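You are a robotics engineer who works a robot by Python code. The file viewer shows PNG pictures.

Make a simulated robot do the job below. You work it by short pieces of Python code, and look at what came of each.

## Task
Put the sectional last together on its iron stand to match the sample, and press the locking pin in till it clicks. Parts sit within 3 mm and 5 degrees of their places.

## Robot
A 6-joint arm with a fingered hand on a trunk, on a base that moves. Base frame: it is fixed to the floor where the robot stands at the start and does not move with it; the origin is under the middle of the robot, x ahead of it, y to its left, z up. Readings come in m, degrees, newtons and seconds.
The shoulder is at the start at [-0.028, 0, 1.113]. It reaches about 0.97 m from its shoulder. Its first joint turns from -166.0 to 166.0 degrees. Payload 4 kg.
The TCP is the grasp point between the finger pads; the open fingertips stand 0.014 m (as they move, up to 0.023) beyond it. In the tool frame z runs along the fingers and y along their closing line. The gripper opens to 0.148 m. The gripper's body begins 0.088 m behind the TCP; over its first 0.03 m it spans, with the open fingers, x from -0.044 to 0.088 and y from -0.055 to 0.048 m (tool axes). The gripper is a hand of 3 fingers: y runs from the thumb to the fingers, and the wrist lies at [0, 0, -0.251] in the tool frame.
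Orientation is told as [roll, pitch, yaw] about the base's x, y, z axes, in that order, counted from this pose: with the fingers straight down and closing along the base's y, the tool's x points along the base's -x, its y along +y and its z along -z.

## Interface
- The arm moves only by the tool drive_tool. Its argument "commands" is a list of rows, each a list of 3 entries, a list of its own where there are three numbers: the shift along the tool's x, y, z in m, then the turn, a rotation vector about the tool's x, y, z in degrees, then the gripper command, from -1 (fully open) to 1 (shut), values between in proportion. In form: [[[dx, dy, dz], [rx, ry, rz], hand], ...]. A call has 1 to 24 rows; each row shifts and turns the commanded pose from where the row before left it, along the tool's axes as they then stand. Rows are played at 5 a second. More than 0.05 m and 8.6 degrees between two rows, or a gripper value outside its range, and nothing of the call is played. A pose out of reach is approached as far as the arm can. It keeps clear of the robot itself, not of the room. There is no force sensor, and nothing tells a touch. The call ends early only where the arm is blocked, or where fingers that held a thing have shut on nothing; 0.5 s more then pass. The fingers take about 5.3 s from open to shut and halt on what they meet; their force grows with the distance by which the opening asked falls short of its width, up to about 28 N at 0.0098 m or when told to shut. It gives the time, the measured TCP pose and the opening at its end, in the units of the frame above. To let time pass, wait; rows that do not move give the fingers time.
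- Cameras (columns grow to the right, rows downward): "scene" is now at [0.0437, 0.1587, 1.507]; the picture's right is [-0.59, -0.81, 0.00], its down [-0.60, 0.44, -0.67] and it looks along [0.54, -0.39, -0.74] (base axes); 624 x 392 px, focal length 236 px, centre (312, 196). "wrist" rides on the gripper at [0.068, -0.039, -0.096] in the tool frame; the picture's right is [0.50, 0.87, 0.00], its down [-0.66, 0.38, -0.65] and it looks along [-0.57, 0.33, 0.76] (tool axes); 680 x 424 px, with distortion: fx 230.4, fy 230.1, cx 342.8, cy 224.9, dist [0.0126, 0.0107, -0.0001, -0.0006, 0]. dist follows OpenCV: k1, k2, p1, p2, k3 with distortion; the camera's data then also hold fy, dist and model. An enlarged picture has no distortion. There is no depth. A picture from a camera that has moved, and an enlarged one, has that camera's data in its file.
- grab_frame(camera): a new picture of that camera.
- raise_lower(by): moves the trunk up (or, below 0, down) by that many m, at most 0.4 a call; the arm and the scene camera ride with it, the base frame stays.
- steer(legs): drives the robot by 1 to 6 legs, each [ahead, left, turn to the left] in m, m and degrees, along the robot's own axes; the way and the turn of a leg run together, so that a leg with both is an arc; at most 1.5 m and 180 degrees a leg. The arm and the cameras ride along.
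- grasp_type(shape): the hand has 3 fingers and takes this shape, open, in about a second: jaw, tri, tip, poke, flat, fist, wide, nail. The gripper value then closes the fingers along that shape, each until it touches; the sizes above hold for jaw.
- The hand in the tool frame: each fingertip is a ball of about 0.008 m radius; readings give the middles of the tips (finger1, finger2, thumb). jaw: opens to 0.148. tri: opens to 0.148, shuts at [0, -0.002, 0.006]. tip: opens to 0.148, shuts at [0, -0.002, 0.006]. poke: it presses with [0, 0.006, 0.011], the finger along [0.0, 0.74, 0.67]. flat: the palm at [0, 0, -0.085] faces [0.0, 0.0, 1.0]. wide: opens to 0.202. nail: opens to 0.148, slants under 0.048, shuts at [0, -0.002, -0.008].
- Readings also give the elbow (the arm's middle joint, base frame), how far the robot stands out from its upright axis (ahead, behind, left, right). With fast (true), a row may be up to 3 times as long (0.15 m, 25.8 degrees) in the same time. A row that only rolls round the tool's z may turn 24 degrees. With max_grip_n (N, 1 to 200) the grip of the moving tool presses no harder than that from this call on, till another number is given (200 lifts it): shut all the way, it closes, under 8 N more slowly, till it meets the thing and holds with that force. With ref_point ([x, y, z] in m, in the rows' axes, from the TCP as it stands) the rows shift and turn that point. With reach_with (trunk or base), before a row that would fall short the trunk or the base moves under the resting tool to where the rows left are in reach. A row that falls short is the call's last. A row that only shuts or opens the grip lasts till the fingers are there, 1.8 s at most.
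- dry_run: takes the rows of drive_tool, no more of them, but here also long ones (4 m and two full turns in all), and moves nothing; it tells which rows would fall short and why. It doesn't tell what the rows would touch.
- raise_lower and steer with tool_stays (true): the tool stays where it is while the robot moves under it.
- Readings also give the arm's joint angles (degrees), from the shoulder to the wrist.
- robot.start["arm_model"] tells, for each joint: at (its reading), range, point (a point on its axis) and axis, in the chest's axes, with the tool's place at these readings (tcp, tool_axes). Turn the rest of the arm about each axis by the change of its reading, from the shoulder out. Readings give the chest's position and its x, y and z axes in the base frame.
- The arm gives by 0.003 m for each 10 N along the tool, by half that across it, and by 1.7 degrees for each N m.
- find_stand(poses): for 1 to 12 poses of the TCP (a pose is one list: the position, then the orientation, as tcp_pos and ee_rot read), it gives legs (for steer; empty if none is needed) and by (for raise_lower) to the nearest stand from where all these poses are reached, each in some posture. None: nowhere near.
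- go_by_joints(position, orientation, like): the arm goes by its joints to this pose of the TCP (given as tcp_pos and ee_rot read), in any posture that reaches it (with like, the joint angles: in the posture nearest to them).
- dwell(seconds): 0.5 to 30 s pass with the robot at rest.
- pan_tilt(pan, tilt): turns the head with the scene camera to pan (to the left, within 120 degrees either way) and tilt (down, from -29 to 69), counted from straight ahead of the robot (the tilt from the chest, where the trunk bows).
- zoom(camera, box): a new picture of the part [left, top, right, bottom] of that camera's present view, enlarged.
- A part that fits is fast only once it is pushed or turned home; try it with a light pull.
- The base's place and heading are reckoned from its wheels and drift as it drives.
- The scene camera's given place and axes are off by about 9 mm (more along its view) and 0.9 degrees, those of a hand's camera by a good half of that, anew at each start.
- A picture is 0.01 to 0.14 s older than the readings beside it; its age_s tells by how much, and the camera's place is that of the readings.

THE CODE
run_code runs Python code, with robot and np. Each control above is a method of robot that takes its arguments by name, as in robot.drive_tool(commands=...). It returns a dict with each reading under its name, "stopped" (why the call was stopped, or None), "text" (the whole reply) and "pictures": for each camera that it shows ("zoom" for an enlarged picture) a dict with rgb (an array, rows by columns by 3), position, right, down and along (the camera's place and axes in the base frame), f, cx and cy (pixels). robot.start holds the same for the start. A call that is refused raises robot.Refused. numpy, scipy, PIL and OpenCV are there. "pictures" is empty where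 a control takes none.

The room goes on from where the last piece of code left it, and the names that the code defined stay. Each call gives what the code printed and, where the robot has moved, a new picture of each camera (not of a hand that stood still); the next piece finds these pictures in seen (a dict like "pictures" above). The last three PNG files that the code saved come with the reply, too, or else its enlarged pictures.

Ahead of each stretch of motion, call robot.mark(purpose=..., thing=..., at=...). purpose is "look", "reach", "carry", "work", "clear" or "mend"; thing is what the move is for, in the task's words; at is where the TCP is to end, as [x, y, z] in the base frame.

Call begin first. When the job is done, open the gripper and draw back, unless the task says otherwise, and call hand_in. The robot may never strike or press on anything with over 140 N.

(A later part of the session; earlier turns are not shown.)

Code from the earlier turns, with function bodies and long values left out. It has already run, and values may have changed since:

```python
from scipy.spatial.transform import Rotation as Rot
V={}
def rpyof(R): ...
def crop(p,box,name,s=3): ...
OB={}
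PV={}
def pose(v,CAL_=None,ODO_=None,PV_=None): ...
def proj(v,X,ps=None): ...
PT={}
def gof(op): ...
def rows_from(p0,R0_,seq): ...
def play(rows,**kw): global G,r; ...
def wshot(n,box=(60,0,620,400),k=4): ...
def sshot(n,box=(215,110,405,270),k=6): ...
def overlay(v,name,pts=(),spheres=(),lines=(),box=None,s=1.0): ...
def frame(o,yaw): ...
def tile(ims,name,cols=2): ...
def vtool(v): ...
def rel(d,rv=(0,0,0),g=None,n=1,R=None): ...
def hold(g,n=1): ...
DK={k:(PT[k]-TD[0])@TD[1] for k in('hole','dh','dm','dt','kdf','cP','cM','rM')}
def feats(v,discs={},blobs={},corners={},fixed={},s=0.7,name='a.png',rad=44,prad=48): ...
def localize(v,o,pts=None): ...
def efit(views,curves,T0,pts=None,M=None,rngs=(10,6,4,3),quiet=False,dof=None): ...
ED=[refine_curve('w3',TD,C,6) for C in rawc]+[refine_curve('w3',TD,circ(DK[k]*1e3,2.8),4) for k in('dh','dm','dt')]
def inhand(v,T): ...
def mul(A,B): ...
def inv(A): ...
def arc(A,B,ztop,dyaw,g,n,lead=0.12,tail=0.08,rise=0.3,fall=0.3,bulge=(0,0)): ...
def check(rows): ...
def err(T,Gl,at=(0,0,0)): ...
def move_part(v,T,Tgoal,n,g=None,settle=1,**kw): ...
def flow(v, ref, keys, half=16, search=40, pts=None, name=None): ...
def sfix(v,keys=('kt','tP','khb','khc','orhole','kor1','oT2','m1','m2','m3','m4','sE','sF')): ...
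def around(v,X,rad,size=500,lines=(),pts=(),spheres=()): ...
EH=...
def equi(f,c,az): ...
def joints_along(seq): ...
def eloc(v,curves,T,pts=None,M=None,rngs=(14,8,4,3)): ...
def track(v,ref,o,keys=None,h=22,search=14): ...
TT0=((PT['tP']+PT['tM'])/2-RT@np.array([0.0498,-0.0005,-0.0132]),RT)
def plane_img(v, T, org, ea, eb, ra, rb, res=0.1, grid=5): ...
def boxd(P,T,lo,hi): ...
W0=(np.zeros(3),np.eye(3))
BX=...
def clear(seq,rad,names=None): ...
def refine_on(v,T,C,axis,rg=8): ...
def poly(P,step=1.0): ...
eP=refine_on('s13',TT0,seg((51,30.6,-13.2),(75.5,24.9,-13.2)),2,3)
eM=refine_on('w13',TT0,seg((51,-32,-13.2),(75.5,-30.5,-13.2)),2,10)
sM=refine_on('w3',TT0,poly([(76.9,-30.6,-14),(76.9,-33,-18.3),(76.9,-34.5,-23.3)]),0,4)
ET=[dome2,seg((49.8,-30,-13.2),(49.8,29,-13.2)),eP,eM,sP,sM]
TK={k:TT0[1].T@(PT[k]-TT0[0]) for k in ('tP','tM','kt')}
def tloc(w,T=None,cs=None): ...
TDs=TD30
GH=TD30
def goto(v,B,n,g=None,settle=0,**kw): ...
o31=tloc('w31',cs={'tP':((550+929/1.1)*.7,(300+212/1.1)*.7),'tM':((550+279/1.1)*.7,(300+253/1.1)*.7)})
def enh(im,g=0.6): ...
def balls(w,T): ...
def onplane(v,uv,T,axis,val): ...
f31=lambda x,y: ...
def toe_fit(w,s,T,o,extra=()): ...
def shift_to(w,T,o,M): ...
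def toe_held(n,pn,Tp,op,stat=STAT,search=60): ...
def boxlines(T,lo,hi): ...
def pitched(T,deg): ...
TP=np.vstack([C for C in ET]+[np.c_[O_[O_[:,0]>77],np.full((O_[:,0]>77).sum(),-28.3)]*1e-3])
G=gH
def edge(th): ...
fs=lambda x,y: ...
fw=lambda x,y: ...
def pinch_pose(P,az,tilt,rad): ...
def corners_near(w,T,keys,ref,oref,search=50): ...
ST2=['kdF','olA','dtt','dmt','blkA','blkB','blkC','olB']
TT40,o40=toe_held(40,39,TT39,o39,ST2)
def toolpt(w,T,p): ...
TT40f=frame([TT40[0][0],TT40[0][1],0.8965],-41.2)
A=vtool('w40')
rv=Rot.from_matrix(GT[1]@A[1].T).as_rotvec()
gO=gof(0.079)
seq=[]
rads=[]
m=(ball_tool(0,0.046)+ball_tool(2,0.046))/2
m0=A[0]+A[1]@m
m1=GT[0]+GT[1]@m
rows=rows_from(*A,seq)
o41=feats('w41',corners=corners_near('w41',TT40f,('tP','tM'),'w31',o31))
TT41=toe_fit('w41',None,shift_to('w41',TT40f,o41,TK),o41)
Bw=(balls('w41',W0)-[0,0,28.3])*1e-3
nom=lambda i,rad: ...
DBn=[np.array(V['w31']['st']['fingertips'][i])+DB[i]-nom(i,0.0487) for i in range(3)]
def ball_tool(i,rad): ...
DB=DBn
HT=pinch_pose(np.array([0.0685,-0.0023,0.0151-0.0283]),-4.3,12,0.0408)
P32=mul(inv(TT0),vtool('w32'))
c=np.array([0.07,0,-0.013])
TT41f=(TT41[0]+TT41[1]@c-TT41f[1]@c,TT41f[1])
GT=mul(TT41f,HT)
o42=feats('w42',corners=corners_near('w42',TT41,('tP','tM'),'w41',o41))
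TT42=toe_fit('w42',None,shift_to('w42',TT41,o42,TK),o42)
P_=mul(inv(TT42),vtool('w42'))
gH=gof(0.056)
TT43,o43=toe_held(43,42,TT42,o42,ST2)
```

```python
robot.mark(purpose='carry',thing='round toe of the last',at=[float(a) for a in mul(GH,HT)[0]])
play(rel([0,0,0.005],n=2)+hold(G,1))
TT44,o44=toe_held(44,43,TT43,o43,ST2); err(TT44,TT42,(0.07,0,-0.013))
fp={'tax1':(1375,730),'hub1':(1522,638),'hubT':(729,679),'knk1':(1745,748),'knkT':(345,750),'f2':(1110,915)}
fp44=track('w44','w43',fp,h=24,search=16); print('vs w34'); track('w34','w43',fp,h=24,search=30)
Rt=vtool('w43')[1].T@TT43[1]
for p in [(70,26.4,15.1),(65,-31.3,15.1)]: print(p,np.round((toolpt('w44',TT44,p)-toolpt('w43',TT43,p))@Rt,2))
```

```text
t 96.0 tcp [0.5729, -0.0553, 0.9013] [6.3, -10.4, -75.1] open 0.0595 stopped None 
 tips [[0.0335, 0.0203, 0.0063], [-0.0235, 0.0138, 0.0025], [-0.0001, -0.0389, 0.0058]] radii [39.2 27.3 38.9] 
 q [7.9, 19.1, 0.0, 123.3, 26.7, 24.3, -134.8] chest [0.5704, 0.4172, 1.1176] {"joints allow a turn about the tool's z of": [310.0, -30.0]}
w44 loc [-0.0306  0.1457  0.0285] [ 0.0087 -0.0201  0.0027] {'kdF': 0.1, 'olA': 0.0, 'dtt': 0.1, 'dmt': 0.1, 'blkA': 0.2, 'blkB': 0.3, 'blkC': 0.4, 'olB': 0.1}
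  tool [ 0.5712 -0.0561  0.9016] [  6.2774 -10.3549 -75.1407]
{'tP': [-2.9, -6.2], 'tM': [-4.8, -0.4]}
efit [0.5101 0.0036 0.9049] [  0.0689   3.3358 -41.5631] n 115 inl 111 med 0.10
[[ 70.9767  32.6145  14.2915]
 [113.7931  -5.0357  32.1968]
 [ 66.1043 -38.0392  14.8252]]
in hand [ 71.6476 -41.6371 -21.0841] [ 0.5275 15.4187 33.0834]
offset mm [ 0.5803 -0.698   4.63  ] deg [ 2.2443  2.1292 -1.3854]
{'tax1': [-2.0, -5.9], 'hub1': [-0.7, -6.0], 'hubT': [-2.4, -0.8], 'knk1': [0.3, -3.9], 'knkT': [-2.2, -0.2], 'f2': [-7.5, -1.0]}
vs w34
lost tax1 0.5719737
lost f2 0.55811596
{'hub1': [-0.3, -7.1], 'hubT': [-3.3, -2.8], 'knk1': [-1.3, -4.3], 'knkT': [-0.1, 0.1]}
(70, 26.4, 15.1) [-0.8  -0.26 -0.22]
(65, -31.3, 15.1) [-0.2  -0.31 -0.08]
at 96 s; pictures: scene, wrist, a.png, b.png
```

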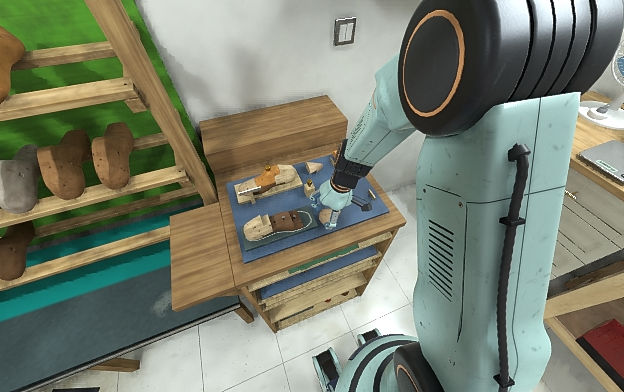

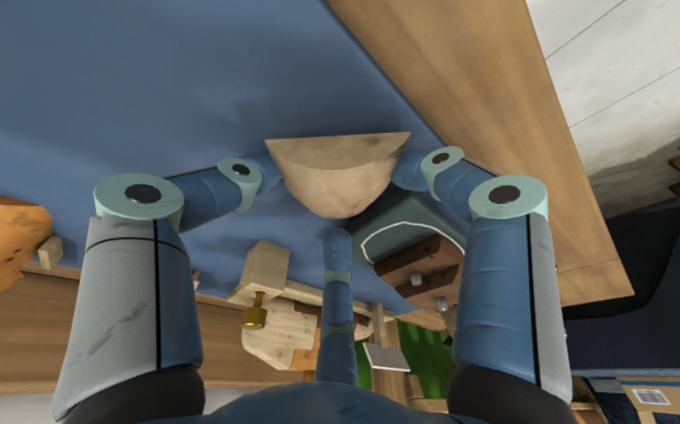

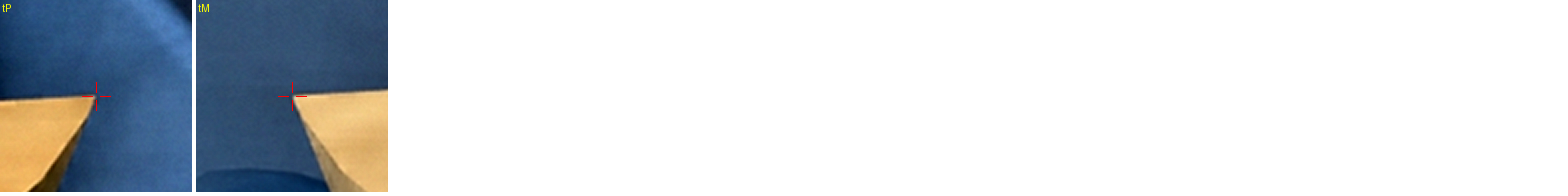

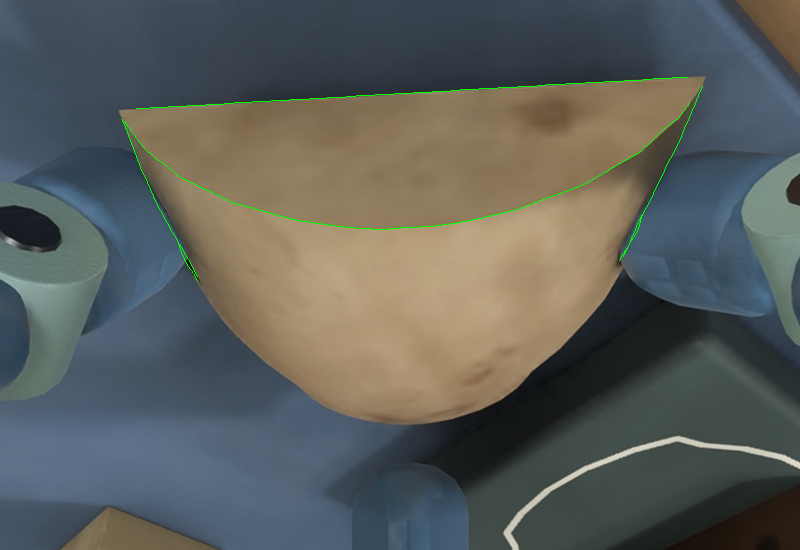

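```python
AX=np.array([0.068,0,0.0148-0.0283])
A=vtool('w44'); Hin=mul(inv(pitched(TT44,4.8)),A)
Bf=mul(GH,Hin); B=(Bf[0]+np.array([-0.002,0,0.018]),Bf[1]); print(B[0],rpyof(B[1]))
seq=arc(A,B,B[0][2]+0.004,-135,G,22,lead=0.06,tail=0.0,rise=0.4,fall=0.2)
clear(seq,0.039); rows=rows_from(*A,seq); check(rows); Q=joints_along(seq)
for k in ('stand','dark','darkf','dt'):
    d_=[boxd(TP@mul(s_[:2],inv(Hin))[1].T+mul(s_[:2],inv(Hin))[0],*BX[k]).min() for s_ in seq]; print(k,np.round(d_,0)); assert min(d_)>3
print(np.round(np.abs(np.diff(Q,axis=0)).max(0),1)); assert max(np.linalg.norm(a[1]) for a in rows)<8.55
play(rows)
wshot('w45'); sshot('s45',(215,150,330,270))
TT45=mul(vtool('w45'),inv(Hin))
overlay('w45','a.png',lines=[C@TT45[1].T+TT45[0] for C in ET]+[C@TDs[1].T+TDs[0] for C in ED],s=0.7); crop(V['s45'],(0,0,690,720),'b.png',1.6)
```

```text
[ 0.647  -0.0659  0.9321] [ 10.9154 -17.1319 149.1017]
{'heel': (24.7, 21), 'ledge': (39.0, 21), 'dark': (13.2, 21), 'dm': (24.0, 15), 'darkf': (8.9, 21), 'stand': (11.7, 0), 'pin': (45.0, 8), 'block': (48.6, 8), 'sample': (44.8, 21), 'dt': (7.0, 14)}
22 rows; max step 0.0072123458567735855 max turn 7.674313751436221
min [ -17.9   13.2    0.   108.9  -32.4   21.2 -134.4    0. ] max [  7.938  24.073   0.    125.123  26.355  49.587  70.559   0.   ] end [-17.9  24.1   0.  108.9 -29.1  49.6  70.6   0. ]
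stand [11. 10.  9.  6.  6. 10. 15. 17. 18. 18. 18. 18. 19. 19. 19. 20. 20. 21. 20. 19. 18. 18.]
dark [86. 85. 83. 80. 76. 70. 64. 58. 52. 44. 36. 29. 23. 18. 14. 12. 10.  9.  8.  7.  5.  5.]
darkf [59. 58. 56. 53. 48. 42. 37. 31. 26. 21. 17. 13. 11.  8.  7.  6.  6.  6.  6.  5.  4.  4.]
dt [77. 76. 72. 68. 63. 58. 53. 47. 41. 35. 29. 24. 20. 14. 11. 11. 11. 11. 11. 10.  9.  9.]
[ 2.   1.2  0.   1.9  7.5  2.8 16.2  0. ]
t 100.7 tcp [0.6483, -0.0637, 0.932] [11.3, -17.2, 149.4] open 0.0598 stopped None 
 tips [[0.034, 0.0197, 0.0055], [-0.0235, 0.0138, 0.0025], [-0.0001, -0.0389, 0.0058]] radii [39.3 27.3 38.9] 
 q [-18.3, 23.5, 0.0, 109.6, -29.7, 49.3, 71.0] chest [0.5705, 0.4173, 1.1176] {"joints allow a turn about the tool's z of": [100.0, -240.0]}
at 101 s; pictures: scene, wrist, a.png, b.png
```

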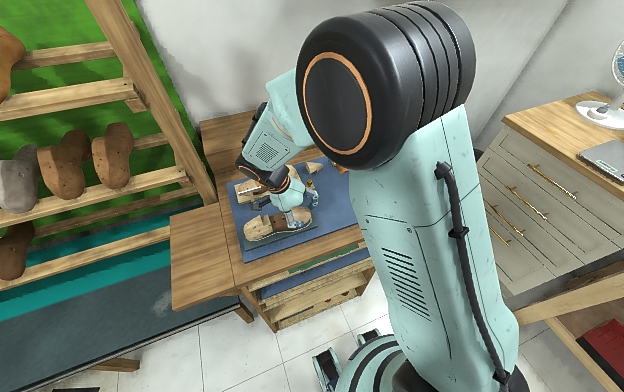

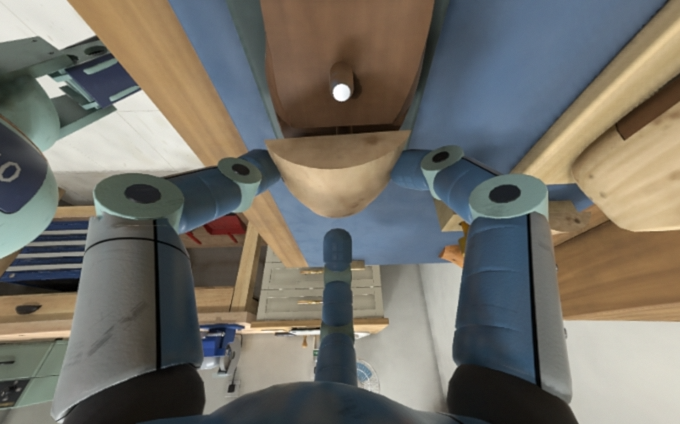

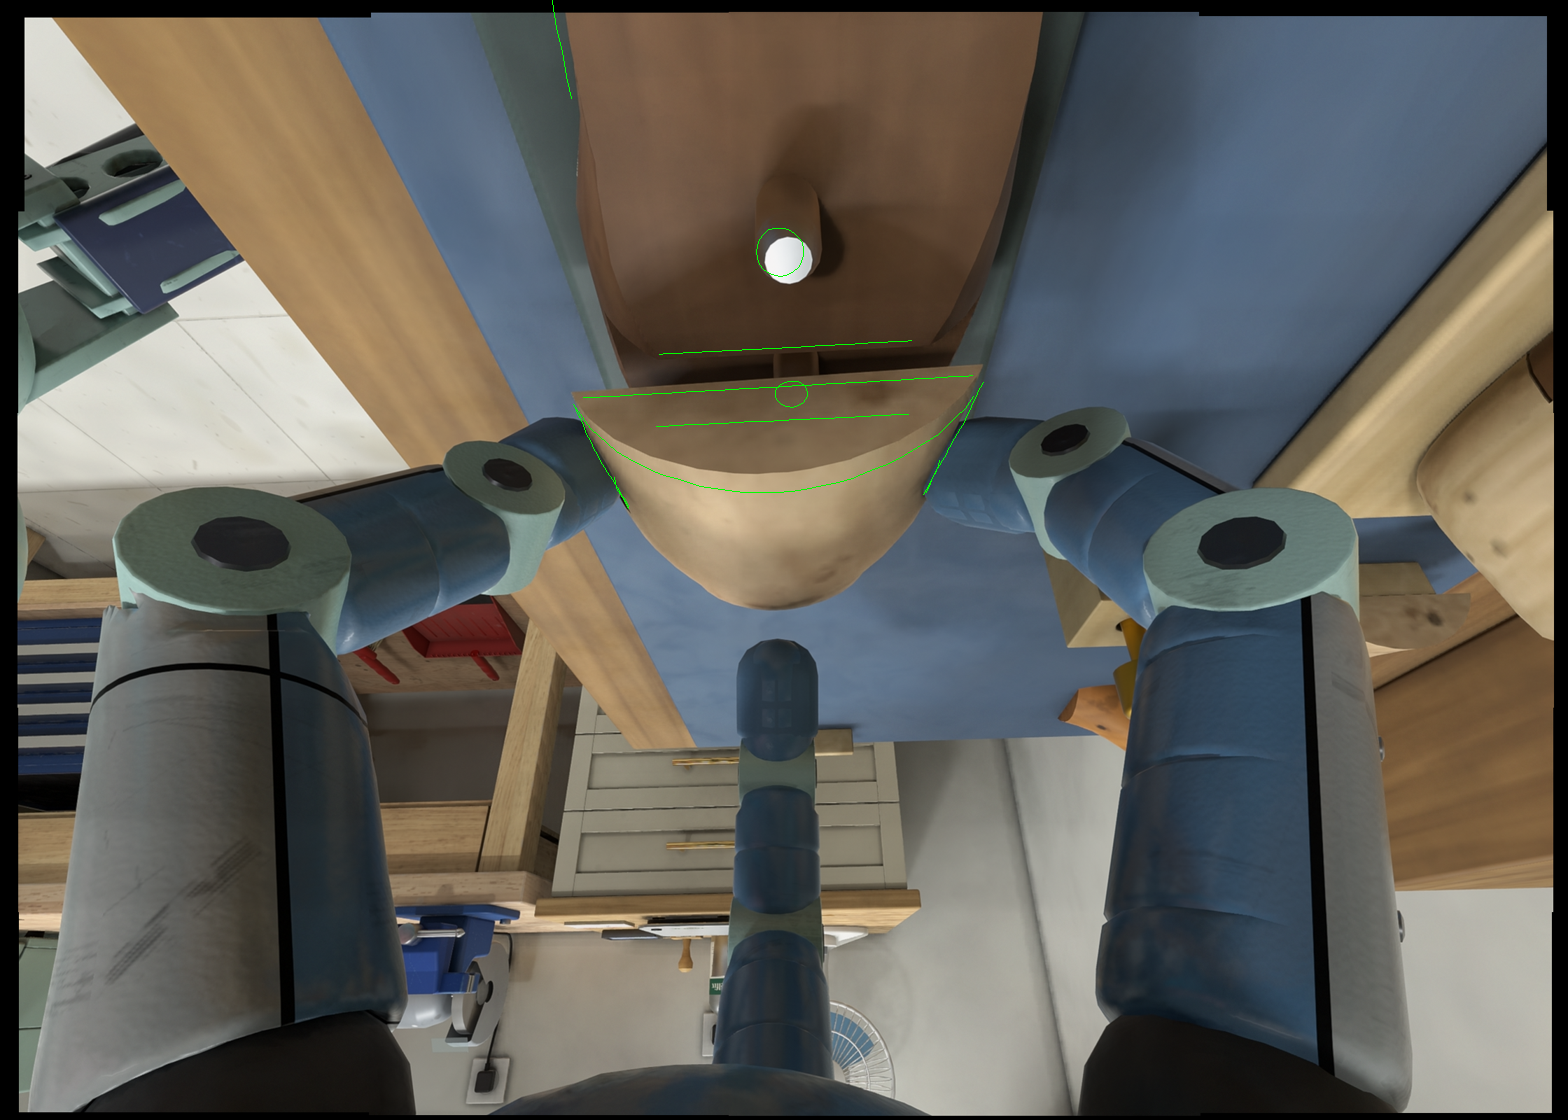

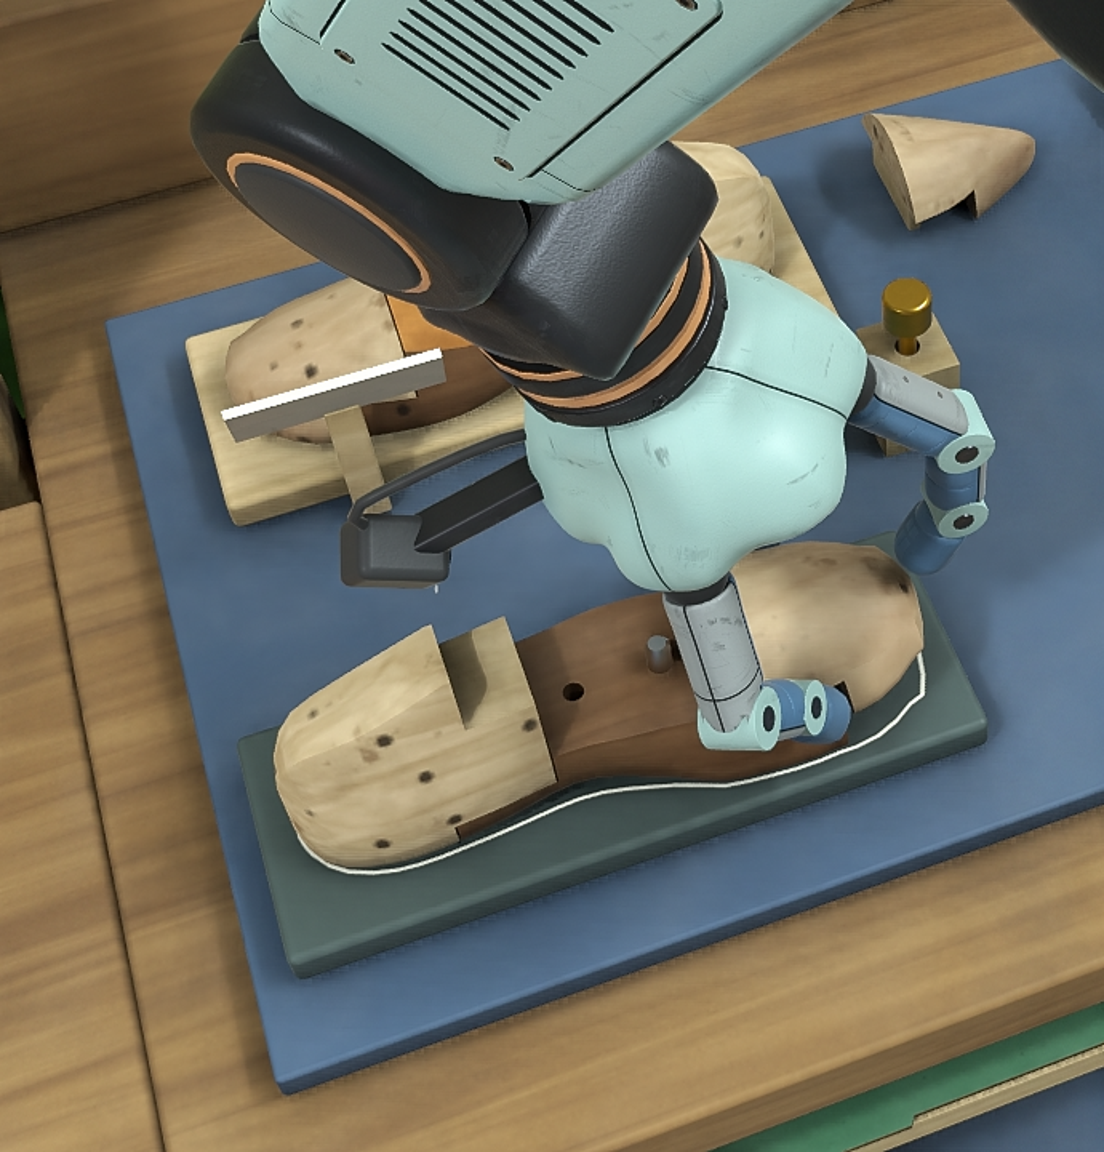

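```python
PV['s45']=PV['s28'].copy(); eloc('s45',[ED[3],ED[7],ED[9],EH[0],EH[4]],TDs,rngs=(6,4,3))
def wloc(w,dm_guess):
    od=feats(w,discs={'dm':dm_guess}); eloc(w,[ED[1],ED[9],ED[9]],TDs,od,DK,rngs=(8,4,3,3)); return od
od=wloc('w45',(789,260))
o45=feats('w45',corners={'tP':(981,364),'tM':(572,392)})
TT45=toe_fit('w45',None,shift_to('w45',mul(vtool('w45'),mul(inv(vtool('w44')),TT44)),o45,TK),o45); inhand('w45',TT45); print(balls('w45',TT45))
DT=(0.0608,0,-0.0132); err(TT45,GH,DT)
overlay('w45','b.png',lines=[C@TT45[1].T+TT45[0] for C in ET]+[C@TDs[1].T+TDs[0] for C in [ED[1],ED[3],ED[9],eP,eM]],box=(750,0,1550,900),s=1.3)
overlay('s45','c.png',lines=[C@TT45[1].T+TT45[0] for C in ET]+[C@TDs[1].T+TDs[0] for C in [ED[3],ED[7],ED[9]]+EH],pts=[TT45[1]@TK['kt']+TT45[0]],box=(240,300,640,540),s=3)
```

```text
efit [ 0.7331 -0.0648  0.911 ] [   0.        0.     -176.2155] n 111 inl 102 med 0.23
s45 eloc [-0.3029  0.0421  0.    ]
efit [ 0.732  -0.0655  0.9109] [   0.        0.     -176.2155] n 87 inl 85 med 0.26
w45 eloc [1.0472 1.0169 0.1108]
efit [ 0.7344 -0.0606  0.9258] [   0.0915   -4.7078 -175.1094] n 116 inl 112 med 0.13
in hand [ 71.483  -42.3696 -21.3077] [ 0.5243 15.627  33.6618]
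[[ 70.7239  32.4454  15.0672]
 [114.0429  -5.4501  32.456 ]
 [ 66.1019 -37.9419  14.8159]]
offset mm [ 0.5198  2.6408 19.8719] deg [-0.4472  4.6875  1.1093]
at 101 s; pictures: a.png, b.png, c.png
```

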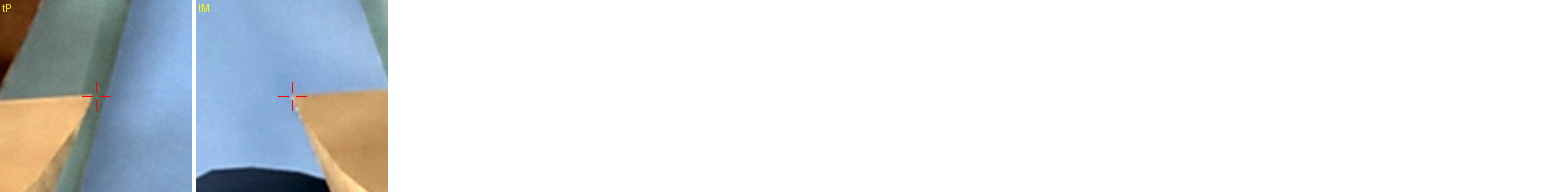

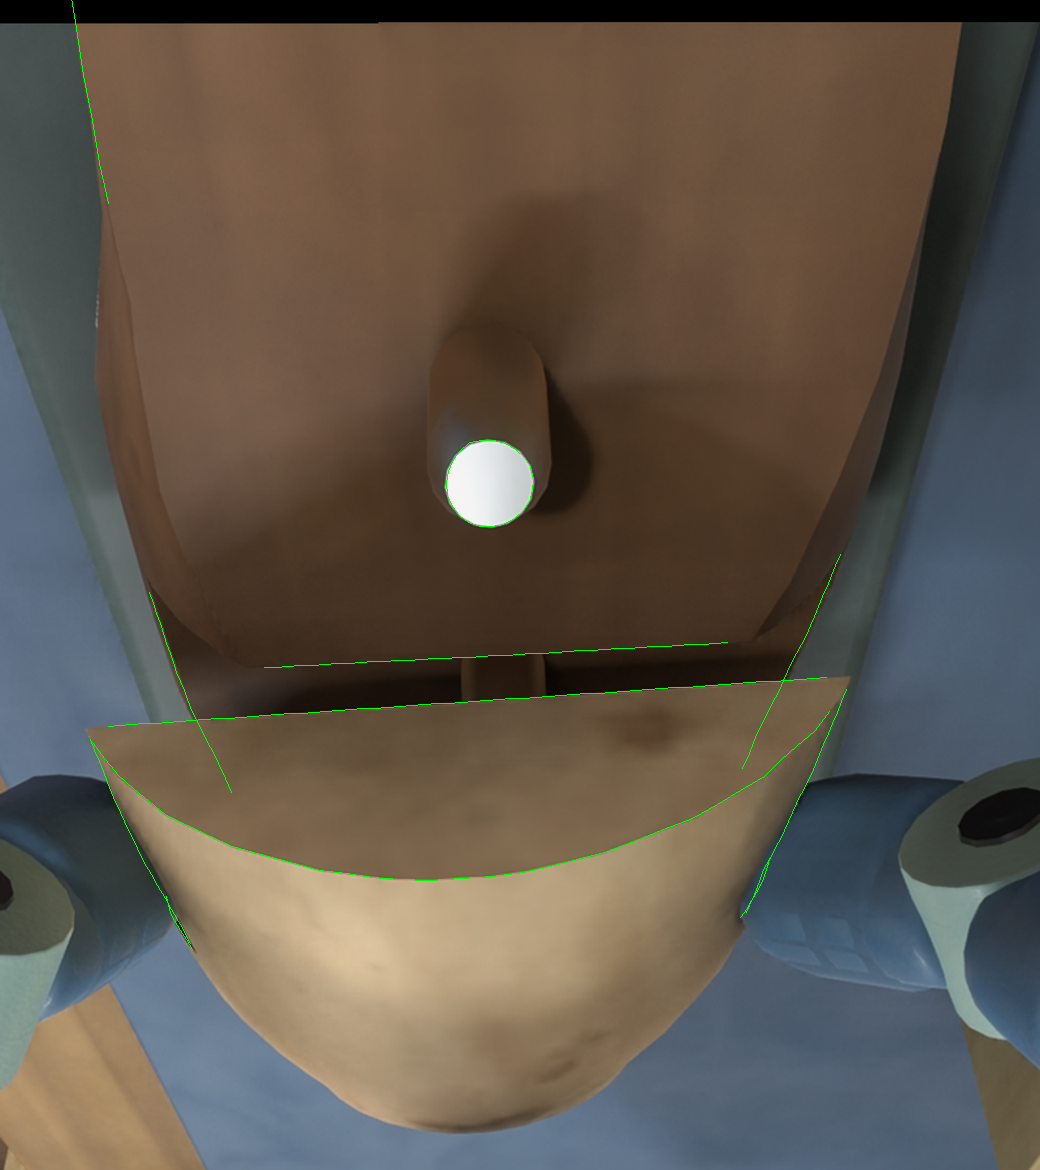

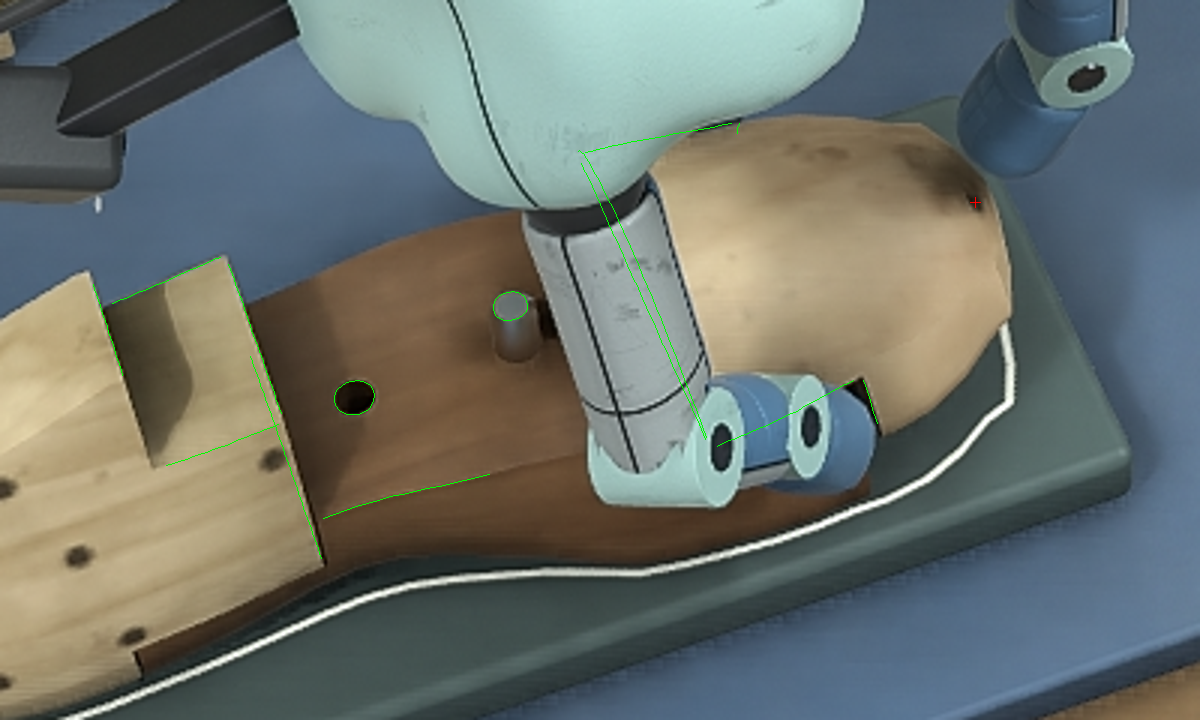

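```python
move_part('w45',TT45,(GH[0]+np.array([-0.0003,0,0.0163]),GH[1]),3)
def toe_state(n,pn,Tp,op):
    w,wp='w%d'%n,'w%d'%pn; wshot(w); PV[w]=PV[wp].copy()
    wloc(w,proj(w,TDs[1]@DK['dm']+TDs[0])*.7)
    T=mul(vtool(w),mul(inv(vtool(wp)),Tp)); err(T,GH,DT)
    T=efit([w],[ET[0],eP[:12],eM[:8]]+([ET[1]] if op else []),T,rngs=(8,5,3,3)); inhand(w,T); err(T,GH,DT)
    overlay(w,'b.png',lines=[C@T[1].T+T[0] for C in ET]+[C@TDs[1].T+TDs[0] for C in [ED[1],ED[3],ED[9]]],box=(750,100,1550,900),s=1.2); return T
TT46=toe_state(46,45,TT45,True)
```

```text
t 101.7 tcp [0.6455, -0.0655, 0.9269] [8.1, -13.2, 149.1] open 0.0598 stopped None 
 tips [[0.034, 0.0197, 0.0055], [-0.0235, 0.0138, 0.0025], [-0.0001, -0.0389, 0.0058]] radii [39.3 27.3 38.9] 
 q [-15.3, 23.3, 0.0, 109.8, -23.9, 46.0, 65.4] chest [0.5705, 0.4172, 1.1176] {"joints allow a turn about the tool's z of": [100.0, -230.0]}
efit [ 0.7333 -0.0639  0.9109] [   0.        0.     -176.2155] n 87 inl 85 med 0.16
w46 eloc [0.8363 0.3829 0.2269]
offset mm [-0.8383 -0.5637 15.099 ] deg [ 0.2125 -0.3024 -0.1601]
efit [ 0.7322 -0.0653  0.9265] [  -0.1855    0.331  -176.3712] n 112 inl 109 med 0.08
in hand [ 71.4835 -42.385  -21.3567] [ 0.5327 15.6425 33.667 ]
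offset mm [-0.8135 -0.5569 15.1275] deg [ 0.2065 -0.3183 -0.1552]
at 102 s; pictures: scene, wrist, a.png, b.png
```

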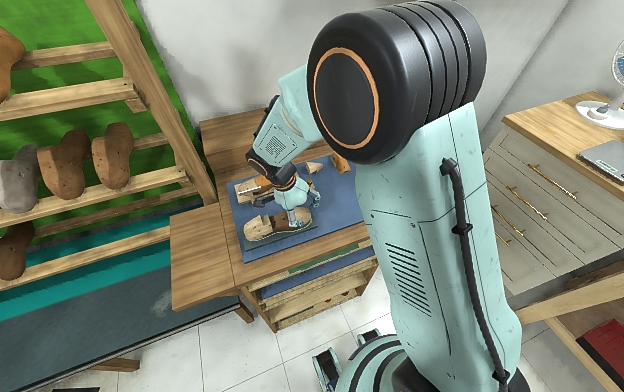

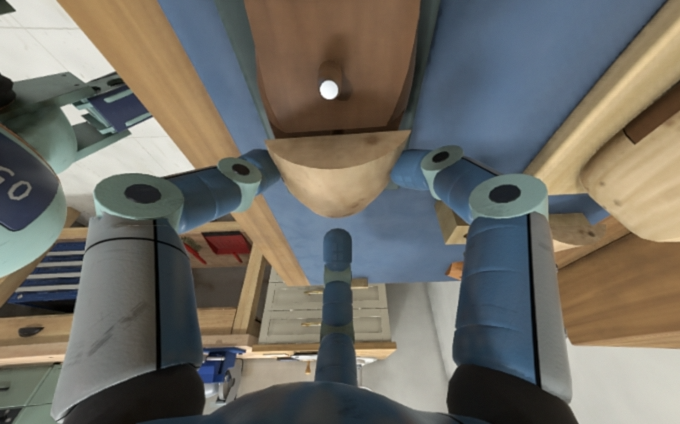

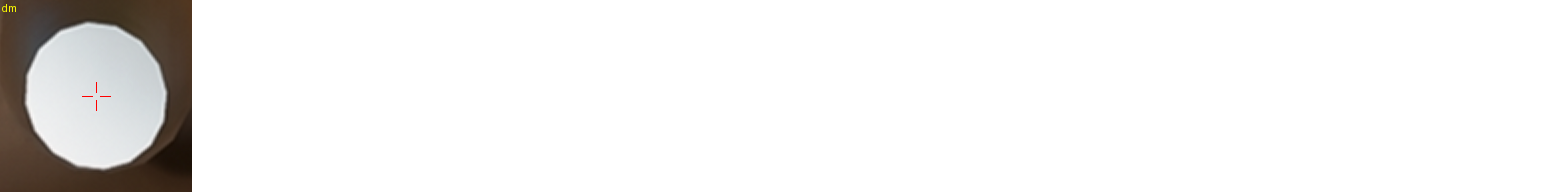

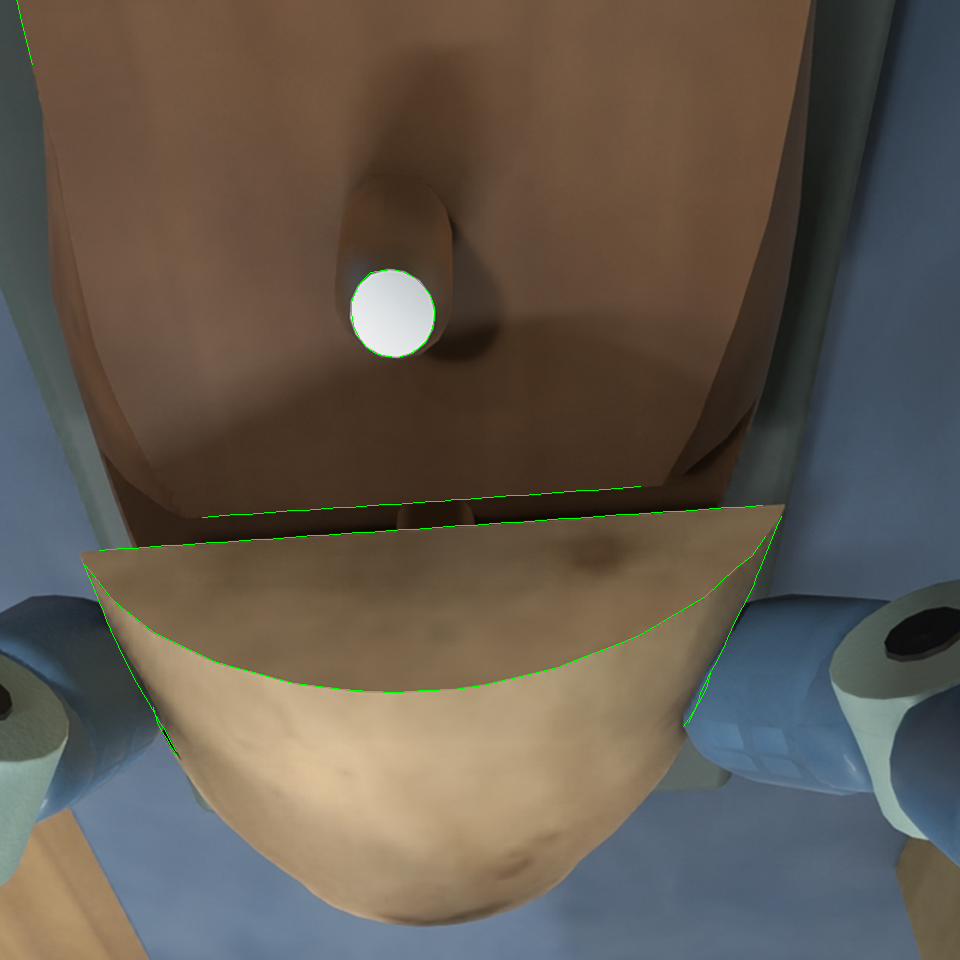

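```python
play(rel([0.0006,0.00055,-0.0015],rv=[-0.2,0.3,0.15])+rel([0,0,-0.007],n=3)+hold(G,1))
TT47=toe_state(47,46,TT46,False)
```

```text
t 103.0 tcp [0.6467, -0.0658, 0.9171] [8.7, -13.5, 149.0] open 0.0598 stopped None 
 tips [[0.034, 0.0197, 0.0055], [-0.0235, 0.0138, 0.0025], [-0.0001, -0.0389, 0.0058]] radii [39.3 27.3 38.9] 
 q [-15.8, 24.3, 0.0, 110.2, -25.4, 45.0, 67.4] chest [0.5704, 0.4172, 1.1176] {"joints allow a turn about the tool's z of": [100.0, -240.0]}
efit [ 0.7339 -0.0639  0.9121] [   0.        0.     -176.2155] n 87 inl 71 med 0.27
w47 eloc [ 0.0276 -0.2777 -0.915 ]
offset mm [-0.5643  0.3142  4.6288] deg [-0.116   0.373  -0.1673]
efit [ 0.7325 -0.064   0.915 ] [   0.9499   -0.6062 -176.4422] n 53 inl 51 med 0.13
in hand [ 71.2092 -42.6543 -21.0848] [ 1.3735 15.4165 33.6039]
offset mm [-0.7805  0.5443  4.6347] deg [-0.9867  0.5441 -0.2217]
at 103 s; pictures: scene, wrist, a.png, b.png
```

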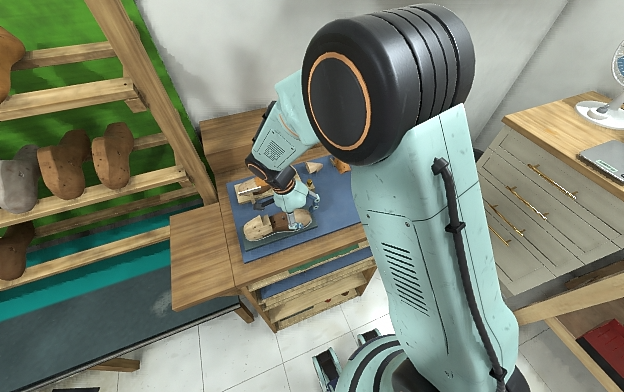

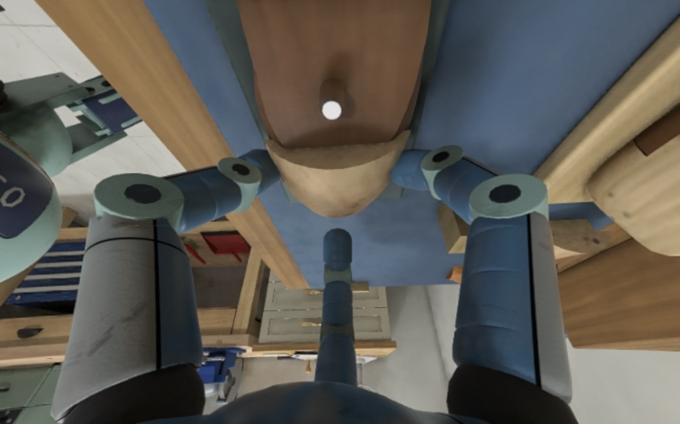

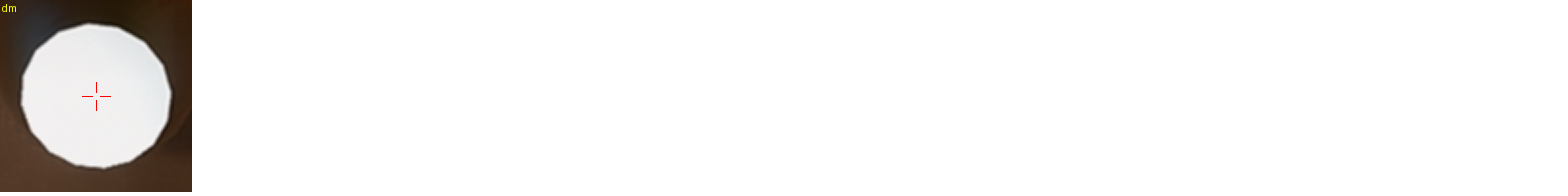

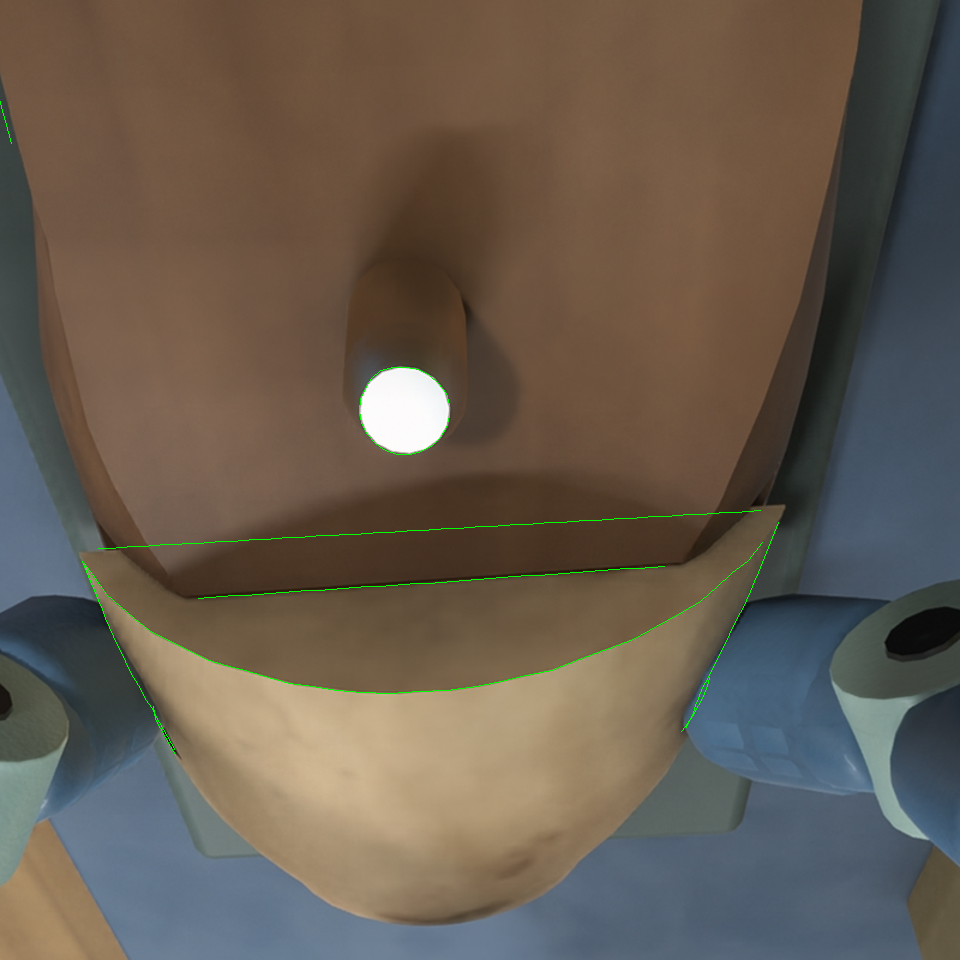

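```python
play(rel([0.0002,-0.0002,-0.0055],n=2)+hold(G,1))
TT48=toe_state(48,47,mul(vtool('w47'),mul(inv(vtool('w46')),TT46)),False)
sshot('s48',(215,150,330,270)); PV['s48']=PV['s45'].copy()
overlay('s48','c.png',lines=[C@TDs[1].T+TDs[0] for C in [ED[3],ED[7],ED[9],sM]],pts=[TDs[1]@TK['kt']+TDs[0]],box=(240,300,640,540),s=3)
```

```text
t 103.8 tcp [0.6474, -0.066, 0.9146] [8.7, -13.5, 149.0] open 0.0599 stopped None 
 tips [[0.0336, 0.0201, 0.0058], [-0.0235, 0.0138, 0.0025], [-0.0001, -0.0389, 0.0058]] radii [39.2 27.3 38.9] 
 q [-15.7, 24.8, 0.0, 110.2, -25.6, 44.5, 67.6] chest [0.5704, 0.4173, 1.1176] {"joints allow a turn about the tool's z of": [100.0, -240.0]}
efit [ 0.7319 -0.0645  0.9099] [   0.        0.     -176.2155] n 87 inl 75 med 0.29
w48 eloc [ 1.1955 -0.2891  0.1473]
offset mm [-0.6043 -0.4333  0.9101] deg [-0.1529  0.3108 -0.1819]
efit [ 0.7324 -0.0651  0.9113] [   0.0678   -0.5365 -176.4145] n 53 inl 50 med 0.13
in hand [ 71.3915 -42.3134 -21.0835] [ 0.4627 15.4262 33.6481]
offset mm [-0.8405 -0.4224  0.9094] deg [-0.1021  0.531  -0.1987]
at 104 s; pictures: scene, wrist, a.png, b.png, c.png
```

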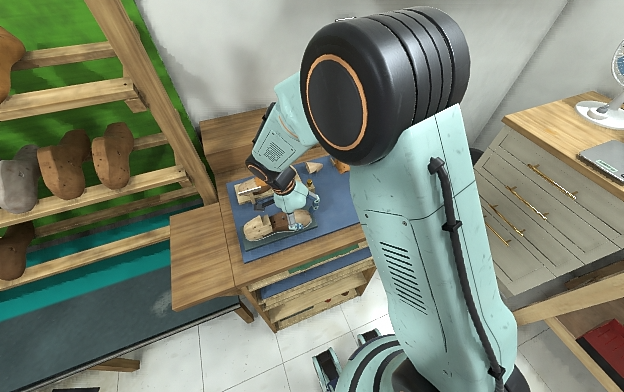

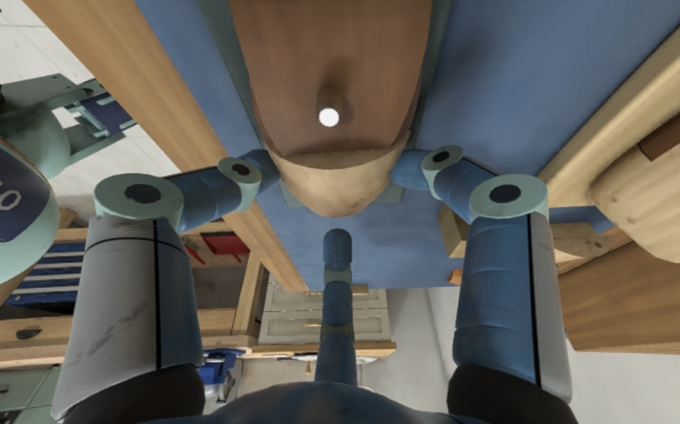

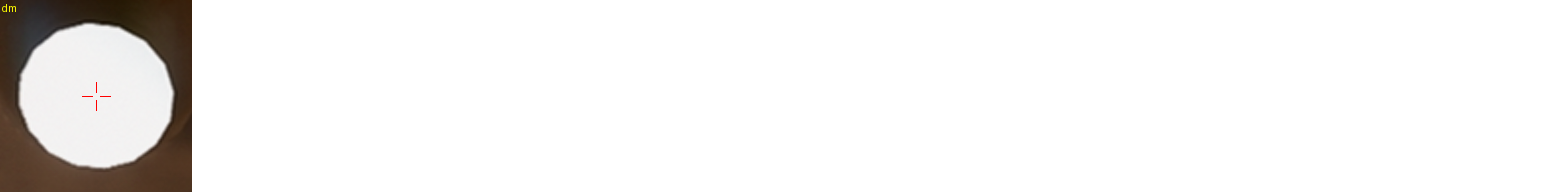

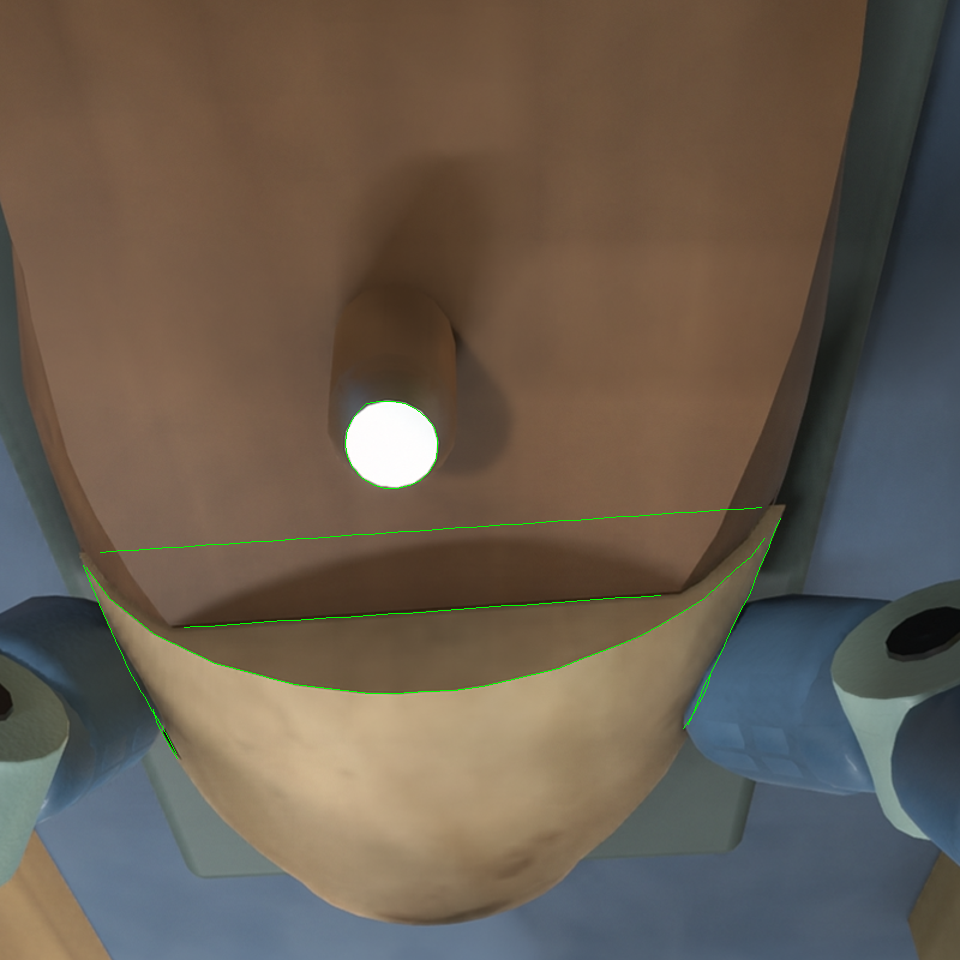

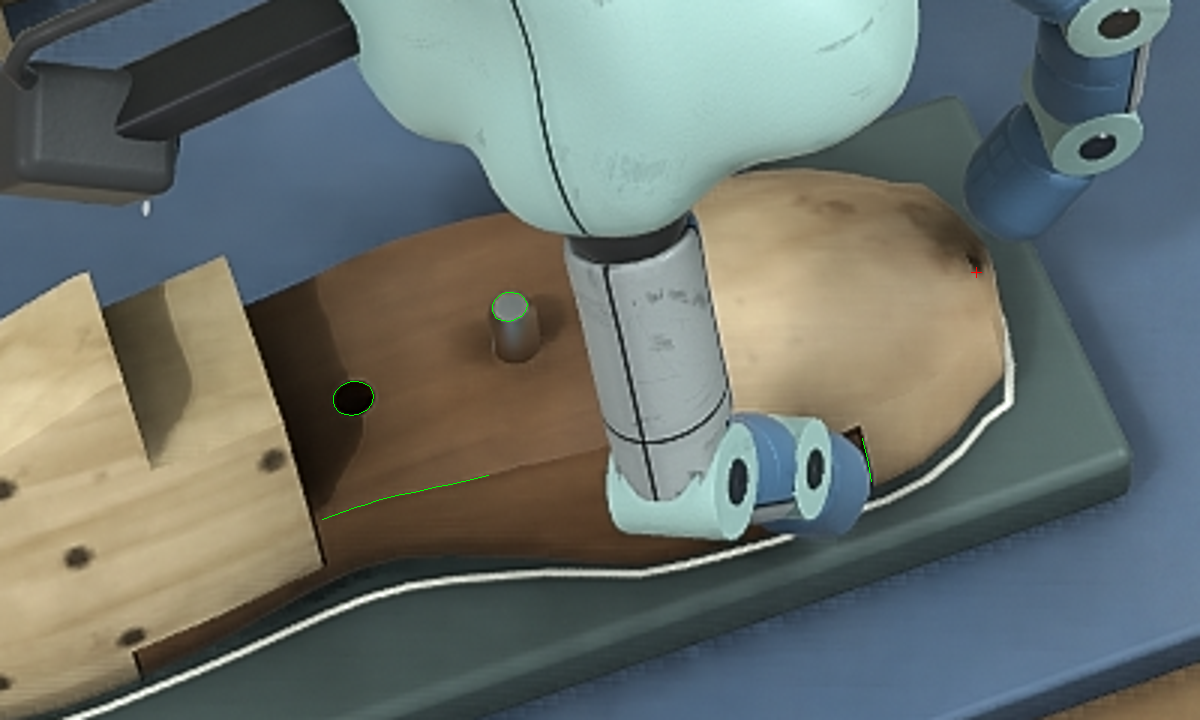

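```python
Xo=np.array([0.436,-0.262,0.888]); ims=[]
for k in ['w0','w1','w2','w3','w13','w14','w17','w18','w20','w21','s0','s1','s9','s12','w9','w41']:
    try:
        uv=proj(k,Xo); t,R=pose(k)
        if (Xo-t)@R[:,2]>0 and 0<uv[0]<V[k]['rgb'].shape[1] and 0<uv[1]<V[k]['rgb'].shape[0]: ims.append(around(k,Xo,0.06,size=450))
    except Exception as e: print(k,e)
tile(ims,'a.png',4); print({k:np.round(v,4) for k,v in PT.items() if k.startswith('kor') or k[0]=='o'}); print({v:list(OB[v]) for v in OB})
```

```text
{'kor1': array([ 0.4336, -0.2348,  0.8827]), 'kor2': array([ 0.4122, -0.2589,  0.8811]), 'oT1': array([ 0.4098, -0.2236,  0.8685]), 'oT2': array([ 0.4517, -0.2184,  0.8687]), 'orhole': array([ 0.4365, -0.27  ,  0.9096]), 'kor3': array([ 0.4512, -0.2586,  0.8868]), 'kor4': array([ 0.4505, -0.2646,  0.8915]), 'olA': array([ 0.6267, -0.0462,  0.8827]), 'olB': array([ 0.6287, -0.0875,  0.8827])}
{'s0': ['hole', 'dh', 'dm', 'dt', 'kdf', 'orhole', 'kor1', 'kor2', 'kha', 'khb', 'khc', 'pegB', 'pegS', 'ksa', 'cP', 'cM', 'rM', 'oT1', 'oT2', 'tP', 'tM', 'm1', 'm2', 'm3', 'm4', 'hTM', 'ris1', 'sE', 'sF', 'hA', 'hB', 'hC', 'hE', 'kht', 'khk'], 'w0': ['hole', 'dh', 'dm', 'dt', 'kdf', 'orhole', 'kor1', 'kor2', 'kha', 'ksa', 'cP', 'cM', 'rM', 'oT1', 'oT2', 'tP', 'tM', 'm1', 'm2', 'm4', 'hTM', 'hC', 'kht', 'khk'], 's1': ['hole', 'dh', 'dm', 'dt', 'kdf', 'orhole', 'kor1', 'khb', 'khc', 'pegB', 'pegS', 'cP', 'cM', 'rM', 'oT1', 'oT2', 'tP', 'm1', 'm2', 'm3', 'm4', 'hTM', 'ris1', 'kt', 'sE', 'sF'], 'w1': ['hole', 'dh', 'dm', 'dt', 'kdf', 'orhole', 'kor1', 'kor2', 'kha', 'khb', 'khc', 'pegB', 'pegS', 'ksa', 'cP', 'cM', 'rM', 'oT1', 'oT2', 'tP', 'tM', 'm1', 'm2', 'hTM', 'ris1', 'sE', 'sF', 'hA', 'hB', 'hC', 'hD', 'hE', 'kht', 'khk'], 'w2': ['hole', 'dh', 'dm', 'dt', 'kdf', 'orhole',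 'kha', 'khb', 'khc', 'ksa', 'cP', 'cM', 'rM', 'oT2', 'tP', 'tM', 'm1', 'm3', 'hA', 'hB', 'hC', 'hE', 'kht', 'khk'], 'w3': ['hole', 'dh', 'dm', 'dt', 'kdf', 'khc', 'cP', 'cM', 'rM', 'tP', 'tM', 'kor1', 'kha', 'khb', 'ksa', 'oT2', 'hTM', 'sE', 'sF', 'hA', 'hB', 'hC', 'hE', 'kht'], 'w4': ['dh', 'hole', 'dm', 'dt', 'kha', 'khb', 'khc', 'cP', 'cM', 'rM', 'tP', 'tM'], 'w9': ['dm_9', 'dt_9', 'hole_9', 'kt', 'kdf_9', 'cM_9', 'cP_9', 'sE', 'sF'], 's9': ['kt', 'khb', 'khc', 'kor1', 'tP', 'oT1', 'oT2', 'cP_9', 'hole_9', 'orhole', 'dh_9', 'dt_9', 'kdf_9', 'cM_9', 'hA', 'hB', 'hC', 'hD', 'hE', 'kht', 'khs', 'khf1', 'khf2', 'kor3', 'kor4'], 'w8': ['khb', 'khc', 'kor1', 'tP', 'oT2'], 'w13': ['kht', 'khs', 'khf1', 'khf2', 'kor1', 'kor3', 'kor4', 'hA', 'hA2', 'hB', 'hC', 'hD', 'hD2', 'hTM', 'tM', 'tN', 'orhole']}
at 104 s; pictures: a.png
```

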